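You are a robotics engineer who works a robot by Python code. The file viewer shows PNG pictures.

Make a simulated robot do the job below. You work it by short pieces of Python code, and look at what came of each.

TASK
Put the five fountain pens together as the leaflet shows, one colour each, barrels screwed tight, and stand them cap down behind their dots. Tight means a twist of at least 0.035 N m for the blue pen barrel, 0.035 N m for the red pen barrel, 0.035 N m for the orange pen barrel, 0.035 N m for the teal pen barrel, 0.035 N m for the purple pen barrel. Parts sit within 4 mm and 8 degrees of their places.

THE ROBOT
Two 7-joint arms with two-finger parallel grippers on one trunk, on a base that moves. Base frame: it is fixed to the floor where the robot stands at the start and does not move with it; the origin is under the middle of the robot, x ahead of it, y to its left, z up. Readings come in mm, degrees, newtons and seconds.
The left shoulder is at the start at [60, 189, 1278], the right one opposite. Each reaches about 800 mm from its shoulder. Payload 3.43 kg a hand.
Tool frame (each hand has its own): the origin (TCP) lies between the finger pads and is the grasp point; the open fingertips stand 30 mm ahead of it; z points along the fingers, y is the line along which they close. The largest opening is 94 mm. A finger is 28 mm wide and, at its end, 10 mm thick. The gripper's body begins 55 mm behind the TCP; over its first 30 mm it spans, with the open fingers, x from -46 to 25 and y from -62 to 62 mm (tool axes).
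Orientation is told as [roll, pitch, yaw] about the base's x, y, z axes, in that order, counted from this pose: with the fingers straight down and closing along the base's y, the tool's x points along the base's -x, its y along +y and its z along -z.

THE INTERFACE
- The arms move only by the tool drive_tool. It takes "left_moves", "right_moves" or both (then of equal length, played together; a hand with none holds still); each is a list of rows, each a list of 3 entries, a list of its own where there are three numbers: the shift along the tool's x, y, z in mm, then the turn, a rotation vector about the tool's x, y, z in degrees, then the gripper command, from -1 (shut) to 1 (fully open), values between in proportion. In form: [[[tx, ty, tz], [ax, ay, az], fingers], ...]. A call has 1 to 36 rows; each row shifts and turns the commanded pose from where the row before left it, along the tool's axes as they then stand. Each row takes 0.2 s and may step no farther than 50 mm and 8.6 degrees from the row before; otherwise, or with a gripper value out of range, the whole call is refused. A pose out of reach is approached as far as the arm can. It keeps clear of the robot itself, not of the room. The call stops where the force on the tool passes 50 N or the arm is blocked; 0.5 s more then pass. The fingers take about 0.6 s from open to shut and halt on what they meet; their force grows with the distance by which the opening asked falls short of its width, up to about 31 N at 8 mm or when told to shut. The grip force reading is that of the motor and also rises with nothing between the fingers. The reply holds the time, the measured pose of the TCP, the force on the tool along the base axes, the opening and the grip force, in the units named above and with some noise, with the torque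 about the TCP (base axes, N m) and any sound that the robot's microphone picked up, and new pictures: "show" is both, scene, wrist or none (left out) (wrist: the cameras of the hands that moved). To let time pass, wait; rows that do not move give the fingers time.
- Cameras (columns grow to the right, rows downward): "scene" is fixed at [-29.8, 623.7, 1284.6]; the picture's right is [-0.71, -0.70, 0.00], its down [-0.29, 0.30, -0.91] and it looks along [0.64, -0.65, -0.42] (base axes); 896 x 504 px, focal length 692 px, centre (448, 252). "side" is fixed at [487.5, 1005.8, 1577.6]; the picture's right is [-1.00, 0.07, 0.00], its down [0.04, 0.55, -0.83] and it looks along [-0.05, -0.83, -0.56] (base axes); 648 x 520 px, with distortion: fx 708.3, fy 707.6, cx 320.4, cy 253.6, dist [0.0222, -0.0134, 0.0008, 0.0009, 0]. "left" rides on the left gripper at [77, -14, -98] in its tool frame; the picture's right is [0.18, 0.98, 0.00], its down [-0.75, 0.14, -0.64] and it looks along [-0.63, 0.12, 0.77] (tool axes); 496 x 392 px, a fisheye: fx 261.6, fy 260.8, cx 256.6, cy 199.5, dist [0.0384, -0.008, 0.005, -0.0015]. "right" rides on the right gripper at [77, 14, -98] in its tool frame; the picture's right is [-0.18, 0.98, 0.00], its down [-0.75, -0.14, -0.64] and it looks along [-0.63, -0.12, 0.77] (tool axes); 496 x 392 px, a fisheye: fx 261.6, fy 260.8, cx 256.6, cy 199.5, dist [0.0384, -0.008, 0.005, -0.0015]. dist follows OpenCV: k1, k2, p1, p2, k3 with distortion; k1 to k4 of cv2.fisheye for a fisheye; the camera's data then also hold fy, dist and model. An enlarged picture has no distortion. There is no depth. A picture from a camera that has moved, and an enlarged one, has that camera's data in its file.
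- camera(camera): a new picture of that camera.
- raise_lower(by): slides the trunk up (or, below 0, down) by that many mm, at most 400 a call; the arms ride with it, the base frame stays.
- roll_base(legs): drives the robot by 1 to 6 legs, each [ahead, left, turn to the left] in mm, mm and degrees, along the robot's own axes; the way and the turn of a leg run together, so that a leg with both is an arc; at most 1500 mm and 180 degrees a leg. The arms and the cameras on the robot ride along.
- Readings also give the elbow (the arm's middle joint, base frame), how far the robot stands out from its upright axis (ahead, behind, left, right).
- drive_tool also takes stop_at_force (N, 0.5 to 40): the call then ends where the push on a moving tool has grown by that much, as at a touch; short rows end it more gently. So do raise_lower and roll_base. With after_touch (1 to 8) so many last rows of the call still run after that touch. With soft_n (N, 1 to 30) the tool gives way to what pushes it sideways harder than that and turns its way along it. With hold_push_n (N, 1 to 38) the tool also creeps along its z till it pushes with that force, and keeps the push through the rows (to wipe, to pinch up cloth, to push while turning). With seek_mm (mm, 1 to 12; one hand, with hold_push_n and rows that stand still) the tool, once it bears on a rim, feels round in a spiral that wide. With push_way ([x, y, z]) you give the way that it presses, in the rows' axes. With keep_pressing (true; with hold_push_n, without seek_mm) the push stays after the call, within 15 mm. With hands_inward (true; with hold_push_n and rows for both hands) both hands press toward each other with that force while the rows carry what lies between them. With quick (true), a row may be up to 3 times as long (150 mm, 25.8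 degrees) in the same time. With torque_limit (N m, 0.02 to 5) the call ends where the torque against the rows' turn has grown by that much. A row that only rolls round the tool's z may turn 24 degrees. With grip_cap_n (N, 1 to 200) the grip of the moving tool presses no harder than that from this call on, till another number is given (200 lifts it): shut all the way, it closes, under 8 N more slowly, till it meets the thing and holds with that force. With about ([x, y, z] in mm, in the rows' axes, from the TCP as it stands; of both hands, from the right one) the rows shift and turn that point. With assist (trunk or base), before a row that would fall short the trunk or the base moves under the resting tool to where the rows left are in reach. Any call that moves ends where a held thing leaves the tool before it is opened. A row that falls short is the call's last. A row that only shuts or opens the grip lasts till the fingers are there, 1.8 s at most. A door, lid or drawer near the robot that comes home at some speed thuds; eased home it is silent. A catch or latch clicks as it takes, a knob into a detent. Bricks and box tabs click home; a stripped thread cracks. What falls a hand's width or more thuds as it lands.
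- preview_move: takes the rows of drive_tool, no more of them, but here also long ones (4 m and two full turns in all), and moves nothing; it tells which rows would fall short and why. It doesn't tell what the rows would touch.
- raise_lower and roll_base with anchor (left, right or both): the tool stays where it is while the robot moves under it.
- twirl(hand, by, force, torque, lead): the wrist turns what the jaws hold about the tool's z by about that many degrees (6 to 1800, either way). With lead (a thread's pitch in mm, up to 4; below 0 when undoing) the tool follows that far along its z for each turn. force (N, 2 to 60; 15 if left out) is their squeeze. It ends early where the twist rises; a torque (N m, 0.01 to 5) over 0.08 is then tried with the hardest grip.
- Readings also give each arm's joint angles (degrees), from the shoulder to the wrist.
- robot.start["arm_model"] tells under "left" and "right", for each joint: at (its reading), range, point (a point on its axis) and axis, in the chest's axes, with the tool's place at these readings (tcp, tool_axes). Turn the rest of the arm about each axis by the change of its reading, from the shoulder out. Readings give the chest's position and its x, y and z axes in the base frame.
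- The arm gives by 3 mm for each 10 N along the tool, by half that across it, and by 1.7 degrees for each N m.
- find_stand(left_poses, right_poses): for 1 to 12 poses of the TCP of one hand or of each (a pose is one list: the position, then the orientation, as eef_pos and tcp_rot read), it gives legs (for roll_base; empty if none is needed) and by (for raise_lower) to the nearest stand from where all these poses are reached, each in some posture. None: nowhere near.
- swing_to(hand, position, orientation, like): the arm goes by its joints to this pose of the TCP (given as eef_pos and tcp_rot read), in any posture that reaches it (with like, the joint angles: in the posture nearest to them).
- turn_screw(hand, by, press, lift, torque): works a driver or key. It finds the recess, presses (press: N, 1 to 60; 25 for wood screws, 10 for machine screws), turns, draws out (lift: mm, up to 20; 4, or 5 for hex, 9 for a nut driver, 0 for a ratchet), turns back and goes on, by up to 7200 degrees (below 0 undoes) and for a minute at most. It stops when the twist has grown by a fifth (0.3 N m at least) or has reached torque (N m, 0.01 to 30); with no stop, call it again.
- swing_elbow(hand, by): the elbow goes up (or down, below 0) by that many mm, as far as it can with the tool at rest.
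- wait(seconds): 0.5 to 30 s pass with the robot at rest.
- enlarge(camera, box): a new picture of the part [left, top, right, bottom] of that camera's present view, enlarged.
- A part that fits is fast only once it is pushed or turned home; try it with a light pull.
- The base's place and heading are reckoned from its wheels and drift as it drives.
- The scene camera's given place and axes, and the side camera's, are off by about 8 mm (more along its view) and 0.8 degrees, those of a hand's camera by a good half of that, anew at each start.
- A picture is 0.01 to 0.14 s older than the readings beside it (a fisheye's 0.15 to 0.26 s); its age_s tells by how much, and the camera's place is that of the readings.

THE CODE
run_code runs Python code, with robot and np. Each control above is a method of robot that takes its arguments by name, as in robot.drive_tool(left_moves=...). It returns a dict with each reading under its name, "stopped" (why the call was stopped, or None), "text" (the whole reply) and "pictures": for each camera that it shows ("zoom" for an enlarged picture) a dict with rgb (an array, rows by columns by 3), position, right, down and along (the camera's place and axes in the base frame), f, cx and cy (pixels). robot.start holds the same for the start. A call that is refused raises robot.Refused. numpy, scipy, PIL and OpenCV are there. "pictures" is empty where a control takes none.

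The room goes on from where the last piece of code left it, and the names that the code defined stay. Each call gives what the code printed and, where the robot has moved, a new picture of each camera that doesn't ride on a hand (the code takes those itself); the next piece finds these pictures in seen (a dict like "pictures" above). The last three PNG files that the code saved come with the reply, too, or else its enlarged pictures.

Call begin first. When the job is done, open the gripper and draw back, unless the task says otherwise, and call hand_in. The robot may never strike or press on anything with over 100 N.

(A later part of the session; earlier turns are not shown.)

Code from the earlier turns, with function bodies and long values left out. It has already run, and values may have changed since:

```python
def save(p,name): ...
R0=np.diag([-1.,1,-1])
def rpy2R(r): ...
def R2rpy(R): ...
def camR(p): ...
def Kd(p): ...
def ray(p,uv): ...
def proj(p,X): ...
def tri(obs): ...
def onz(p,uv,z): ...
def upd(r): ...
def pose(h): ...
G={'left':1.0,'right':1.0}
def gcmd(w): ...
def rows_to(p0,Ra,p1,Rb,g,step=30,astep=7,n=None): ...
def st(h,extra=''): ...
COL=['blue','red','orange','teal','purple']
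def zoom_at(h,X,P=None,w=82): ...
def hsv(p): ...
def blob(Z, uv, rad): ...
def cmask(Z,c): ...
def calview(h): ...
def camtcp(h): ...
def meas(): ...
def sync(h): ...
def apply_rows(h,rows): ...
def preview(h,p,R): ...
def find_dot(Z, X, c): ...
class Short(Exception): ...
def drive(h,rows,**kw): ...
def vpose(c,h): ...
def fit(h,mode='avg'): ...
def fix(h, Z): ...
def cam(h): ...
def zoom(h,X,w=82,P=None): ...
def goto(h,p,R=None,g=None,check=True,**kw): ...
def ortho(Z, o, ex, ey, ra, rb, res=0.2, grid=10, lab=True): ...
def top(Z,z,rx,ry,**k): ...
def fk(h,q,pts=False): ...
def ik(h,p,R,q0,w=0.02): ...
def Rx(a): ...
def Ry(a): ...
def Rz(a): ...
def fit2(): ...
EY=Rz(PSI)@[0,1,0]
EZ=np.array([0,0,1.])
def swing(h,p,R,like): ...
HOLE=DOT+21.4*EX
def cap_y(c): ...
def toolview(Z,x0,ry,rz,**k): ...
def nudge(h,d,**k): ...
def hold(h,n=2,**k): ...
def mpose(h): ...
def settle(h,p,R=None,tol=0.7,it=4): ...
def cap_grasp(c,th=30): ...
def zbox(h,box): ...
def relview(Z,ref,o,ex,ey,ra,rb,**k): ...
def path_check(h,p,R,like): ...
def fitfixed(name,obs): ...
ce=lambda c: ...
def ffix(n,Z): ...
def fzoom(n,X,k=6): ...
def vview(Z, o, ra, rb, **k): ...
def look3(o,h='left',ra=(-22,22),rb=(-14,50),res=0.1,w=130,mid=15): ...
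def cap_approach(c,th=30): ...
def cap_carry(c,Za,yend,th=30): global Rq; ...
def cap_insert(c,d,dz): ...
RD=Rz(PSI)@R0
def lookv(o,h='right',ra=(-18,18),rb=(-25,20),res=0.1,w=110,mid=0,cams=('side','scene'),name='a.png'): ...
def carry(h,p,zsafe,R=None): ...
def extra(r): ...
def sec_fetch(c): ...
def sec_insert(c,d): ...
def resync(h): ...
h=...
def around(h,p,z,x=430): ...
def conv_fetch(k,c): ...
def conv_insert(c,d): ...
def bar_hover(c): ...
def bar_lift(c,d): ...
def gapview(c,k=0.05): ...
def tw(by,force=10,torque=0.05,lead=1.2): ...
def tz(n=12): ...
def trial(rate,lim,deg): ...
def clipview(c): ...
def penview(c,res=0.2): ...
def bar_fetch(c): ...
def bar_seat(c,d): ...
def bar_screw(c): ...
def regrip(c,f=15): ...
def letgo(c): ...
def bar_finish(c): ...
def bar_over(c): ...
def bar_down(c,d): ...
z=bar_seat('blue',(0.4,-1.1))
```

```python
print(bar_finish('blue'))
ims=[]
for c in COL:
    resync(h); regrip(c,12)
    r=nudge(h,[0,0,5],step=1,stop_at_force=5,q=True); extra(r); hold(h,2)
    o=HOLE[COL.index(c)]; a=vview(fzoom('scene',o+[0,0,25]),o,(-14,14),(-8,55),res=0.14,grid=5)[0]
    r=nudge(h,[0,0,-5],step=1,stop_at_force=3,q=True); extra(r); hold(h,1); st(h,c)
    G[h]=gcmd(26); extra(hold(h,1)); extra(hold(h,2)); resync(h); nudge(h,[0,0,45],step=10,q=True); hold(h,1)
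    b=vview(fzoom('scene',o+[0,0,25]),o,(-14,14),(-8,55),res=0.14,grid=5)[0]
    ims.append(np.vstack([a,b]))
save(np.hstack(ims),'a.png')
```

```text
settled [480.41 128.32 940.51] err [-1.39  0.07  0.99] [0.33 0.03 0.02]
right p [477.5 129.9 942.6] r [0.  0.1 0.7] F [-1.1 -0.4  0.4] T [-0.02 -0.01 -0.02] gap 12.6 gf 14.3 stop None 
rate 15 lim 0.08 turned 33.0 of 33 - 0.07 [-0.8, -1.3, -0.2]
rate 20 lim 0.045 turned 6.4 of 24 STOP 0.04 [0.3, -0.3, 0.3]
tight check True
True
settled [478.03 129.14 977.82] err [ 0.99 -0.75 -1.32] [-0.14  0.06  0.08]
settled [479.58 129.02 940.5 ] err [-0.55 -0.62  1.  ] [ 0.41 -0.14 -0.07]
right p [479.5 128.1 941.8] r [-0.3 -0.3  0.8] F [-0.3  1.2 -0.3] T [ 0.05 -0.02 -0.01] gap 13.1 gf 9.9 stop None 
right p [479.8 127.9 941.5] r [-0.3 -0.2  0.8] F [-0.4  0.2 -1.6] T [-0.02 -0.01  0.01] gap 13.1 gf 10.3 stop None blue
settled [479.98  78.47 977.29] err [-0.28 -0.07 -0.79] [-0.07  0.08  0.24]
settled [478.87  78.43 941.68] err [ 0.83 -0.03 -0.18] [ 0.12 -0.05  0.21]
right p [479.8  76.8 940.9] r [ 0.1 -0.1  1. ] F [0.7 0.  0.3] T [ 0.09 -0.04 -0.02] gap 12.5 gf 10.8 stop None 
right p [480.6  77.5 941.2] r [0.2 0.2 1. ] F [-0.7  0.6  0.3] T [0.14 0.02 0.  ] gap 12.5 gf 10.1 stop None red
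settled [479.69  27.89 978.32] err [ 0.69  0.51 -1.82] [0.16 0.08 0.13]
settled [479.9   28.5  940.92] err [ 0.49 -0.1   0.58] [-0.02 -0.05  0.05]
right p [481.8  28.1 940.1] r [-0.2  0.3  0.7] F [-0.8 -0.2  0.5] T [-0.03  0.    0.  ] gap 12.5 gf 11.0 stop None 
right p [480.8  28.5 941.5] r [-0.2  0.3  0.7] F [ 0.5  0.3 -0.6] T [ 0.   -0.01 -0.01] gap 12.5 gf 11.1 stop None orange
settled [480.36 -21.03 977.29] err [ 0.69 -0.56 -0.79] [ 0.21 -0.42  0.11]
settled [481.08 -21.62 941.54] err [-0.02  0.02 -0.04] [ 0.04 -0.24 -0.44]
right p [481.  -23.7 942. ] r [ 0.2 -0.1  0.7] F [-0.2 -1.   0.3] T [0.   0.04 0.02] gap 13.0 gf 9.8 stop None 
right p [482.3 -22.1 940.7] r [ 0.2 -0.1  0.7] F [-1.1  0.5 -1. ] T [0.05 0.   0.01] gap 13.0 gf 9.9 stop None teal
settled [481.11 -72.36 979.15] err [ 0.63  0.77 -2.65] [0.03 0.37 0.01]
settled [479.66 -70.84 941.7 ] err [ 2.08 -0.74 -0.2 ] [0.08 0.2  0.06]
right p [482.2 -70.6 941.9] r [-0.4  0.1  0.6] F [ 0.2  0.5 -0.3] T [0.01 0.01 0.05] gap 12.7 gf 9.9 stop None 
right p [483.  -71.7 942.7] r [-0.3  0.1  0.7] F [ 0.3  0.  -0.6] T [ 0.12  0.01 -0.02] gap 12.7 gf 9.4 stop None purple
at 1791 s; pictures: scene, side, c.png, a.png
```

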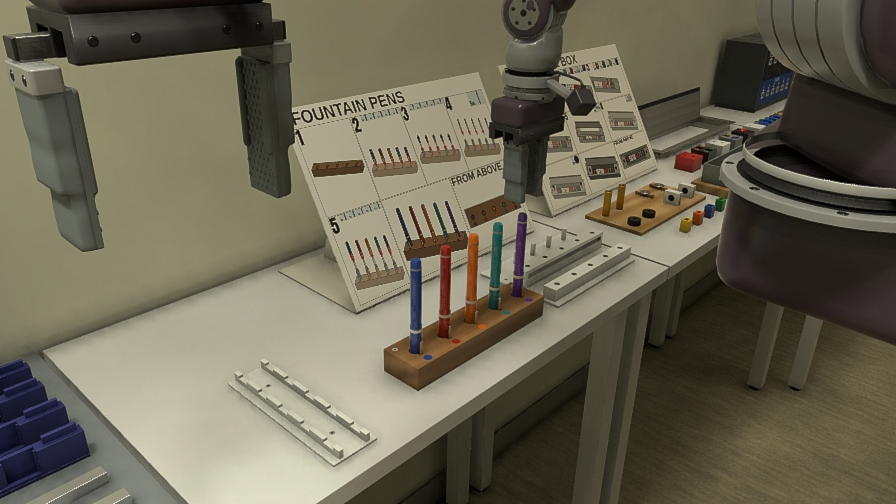

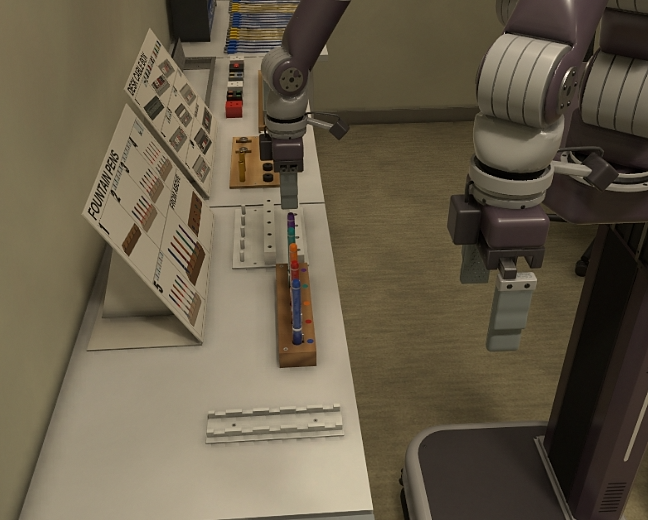

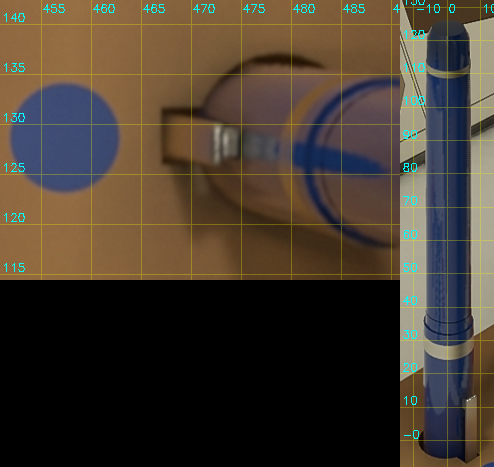

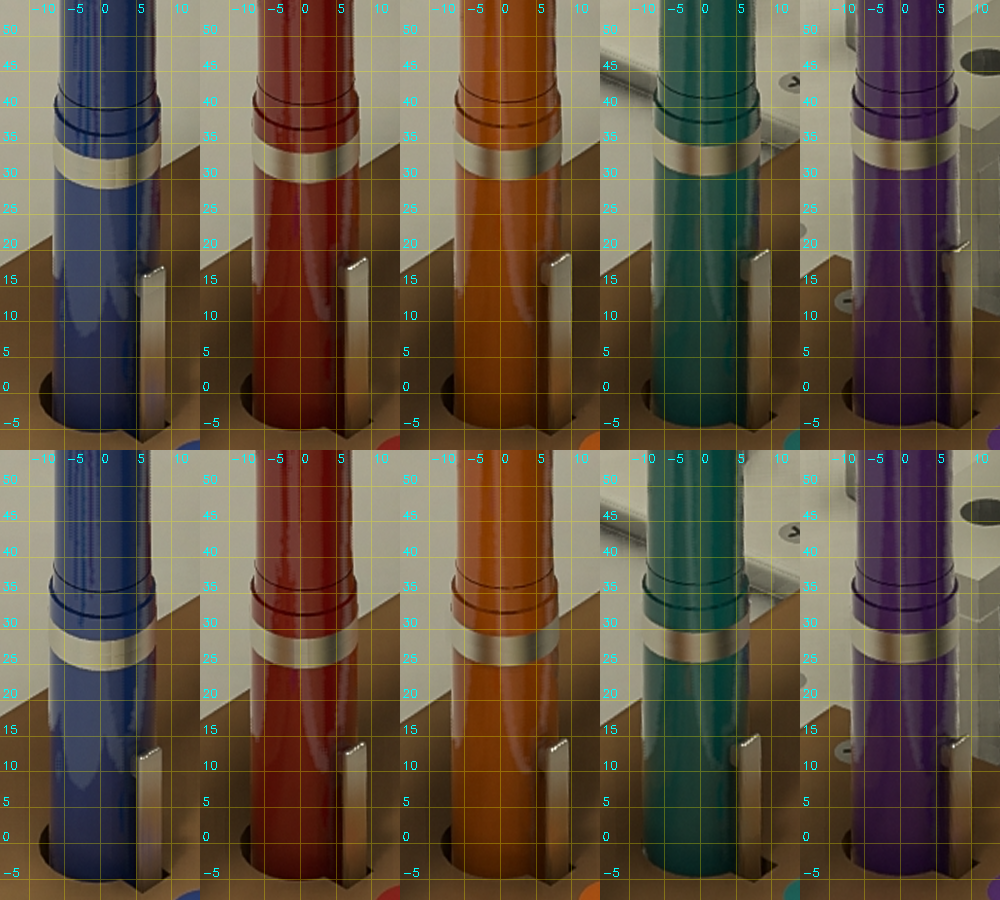

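```python
nudge(h,[0,0,30],q=True); goto(h,[400,28,1010],RD,g=1,q=True); hold(h)
Z=zoom(h,HOLE[2]+[0,0,55],w=260); im,_=vview(Z,HOLE[2],(-130,130),(-20,140),res=0.3,grid=10); save(ortho(Z,HOLE[2],-EY,EZ,(-130,130),(-20,140),res=0.3,grid=10),'b.png')
goto(h,[330,-330,1080],R0,g=1); upd(robot.wait(seconds=2)); st('left'); st('right')
save(np.hstack([penview(c,0.2) for c in COL]),'a.png')
save(robot.enlarge(camera='scene',box=[330,190,650,400])['pictures']['zoom'],'c.png')
```

```text
right p [ 329.7 -330.9 1078.8] r [ 0.1 -0.1  0.2] F [ 0.6 -0.8  0.6] T [-0.01 -0.01  0.01] gap 93.4 gf 0.1 stop None err [-0.3 -0.9 -1.2]
left p [ 298.7  469.7 1168.8] r [ 0.2 -0.1  0.2] F [ 0.2 -1.1 -0.3] T [-0.04 -0.02  0.04] gap 93.6 gf 0.0 stop None 
right p [ 329.2 -330.1 1080. ] r [ 0.3 -0.2 -0.2] F [-0.4  0.4  0. ] T [ 0.01 -0.03  0.01] gap 93.4 gf 0.0 stop None
at 1800 s; pictures: scene, side, b.png, a.png, c.png
```

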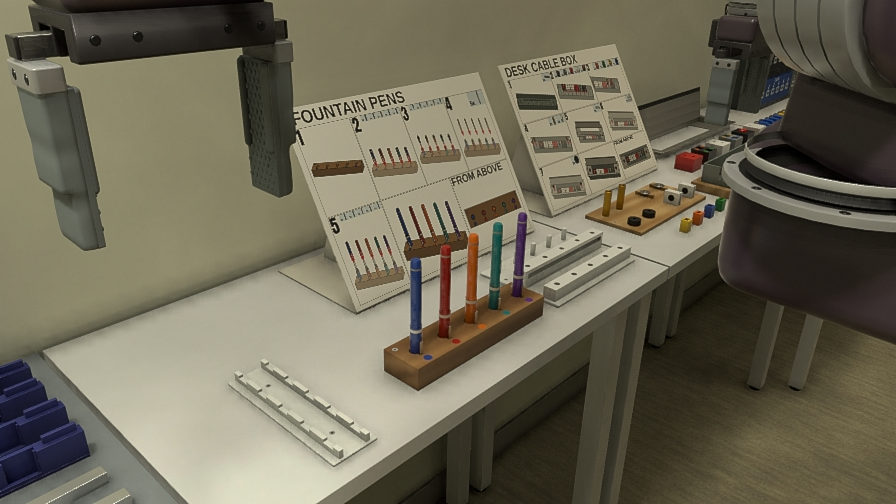

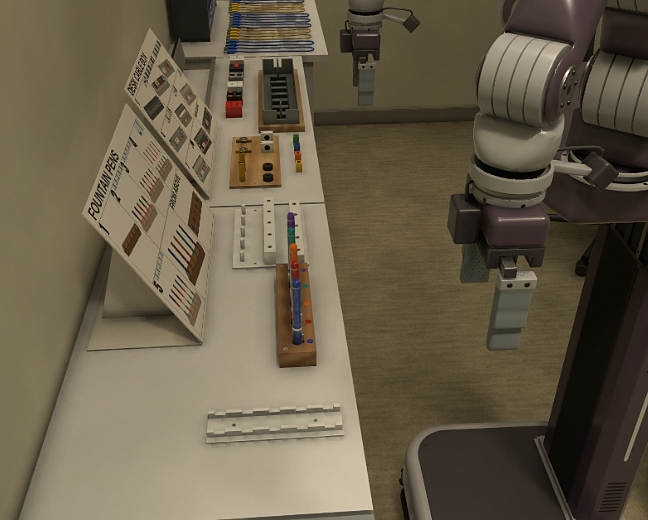

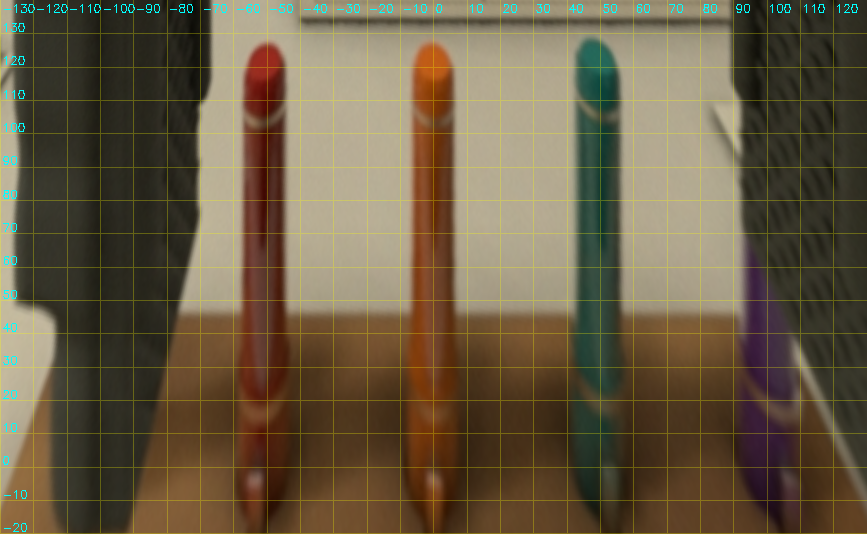

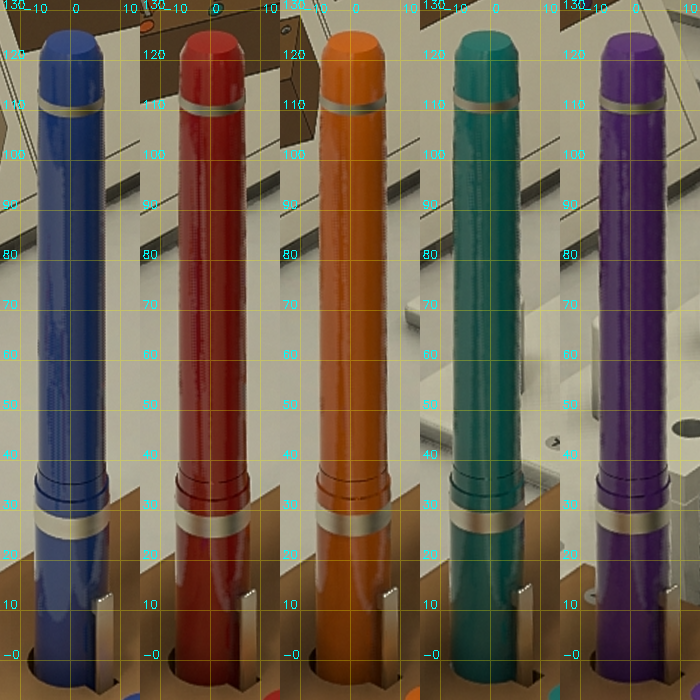

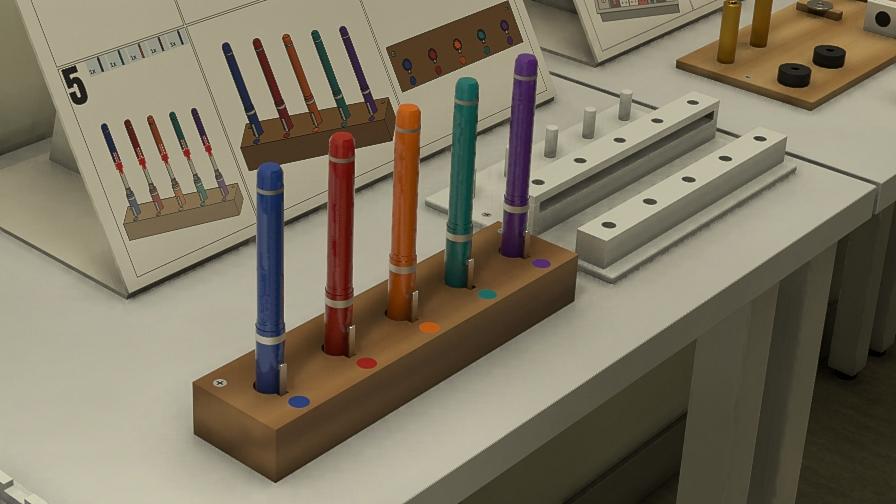

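Request:
hand_in()

```text
Handed in.
```

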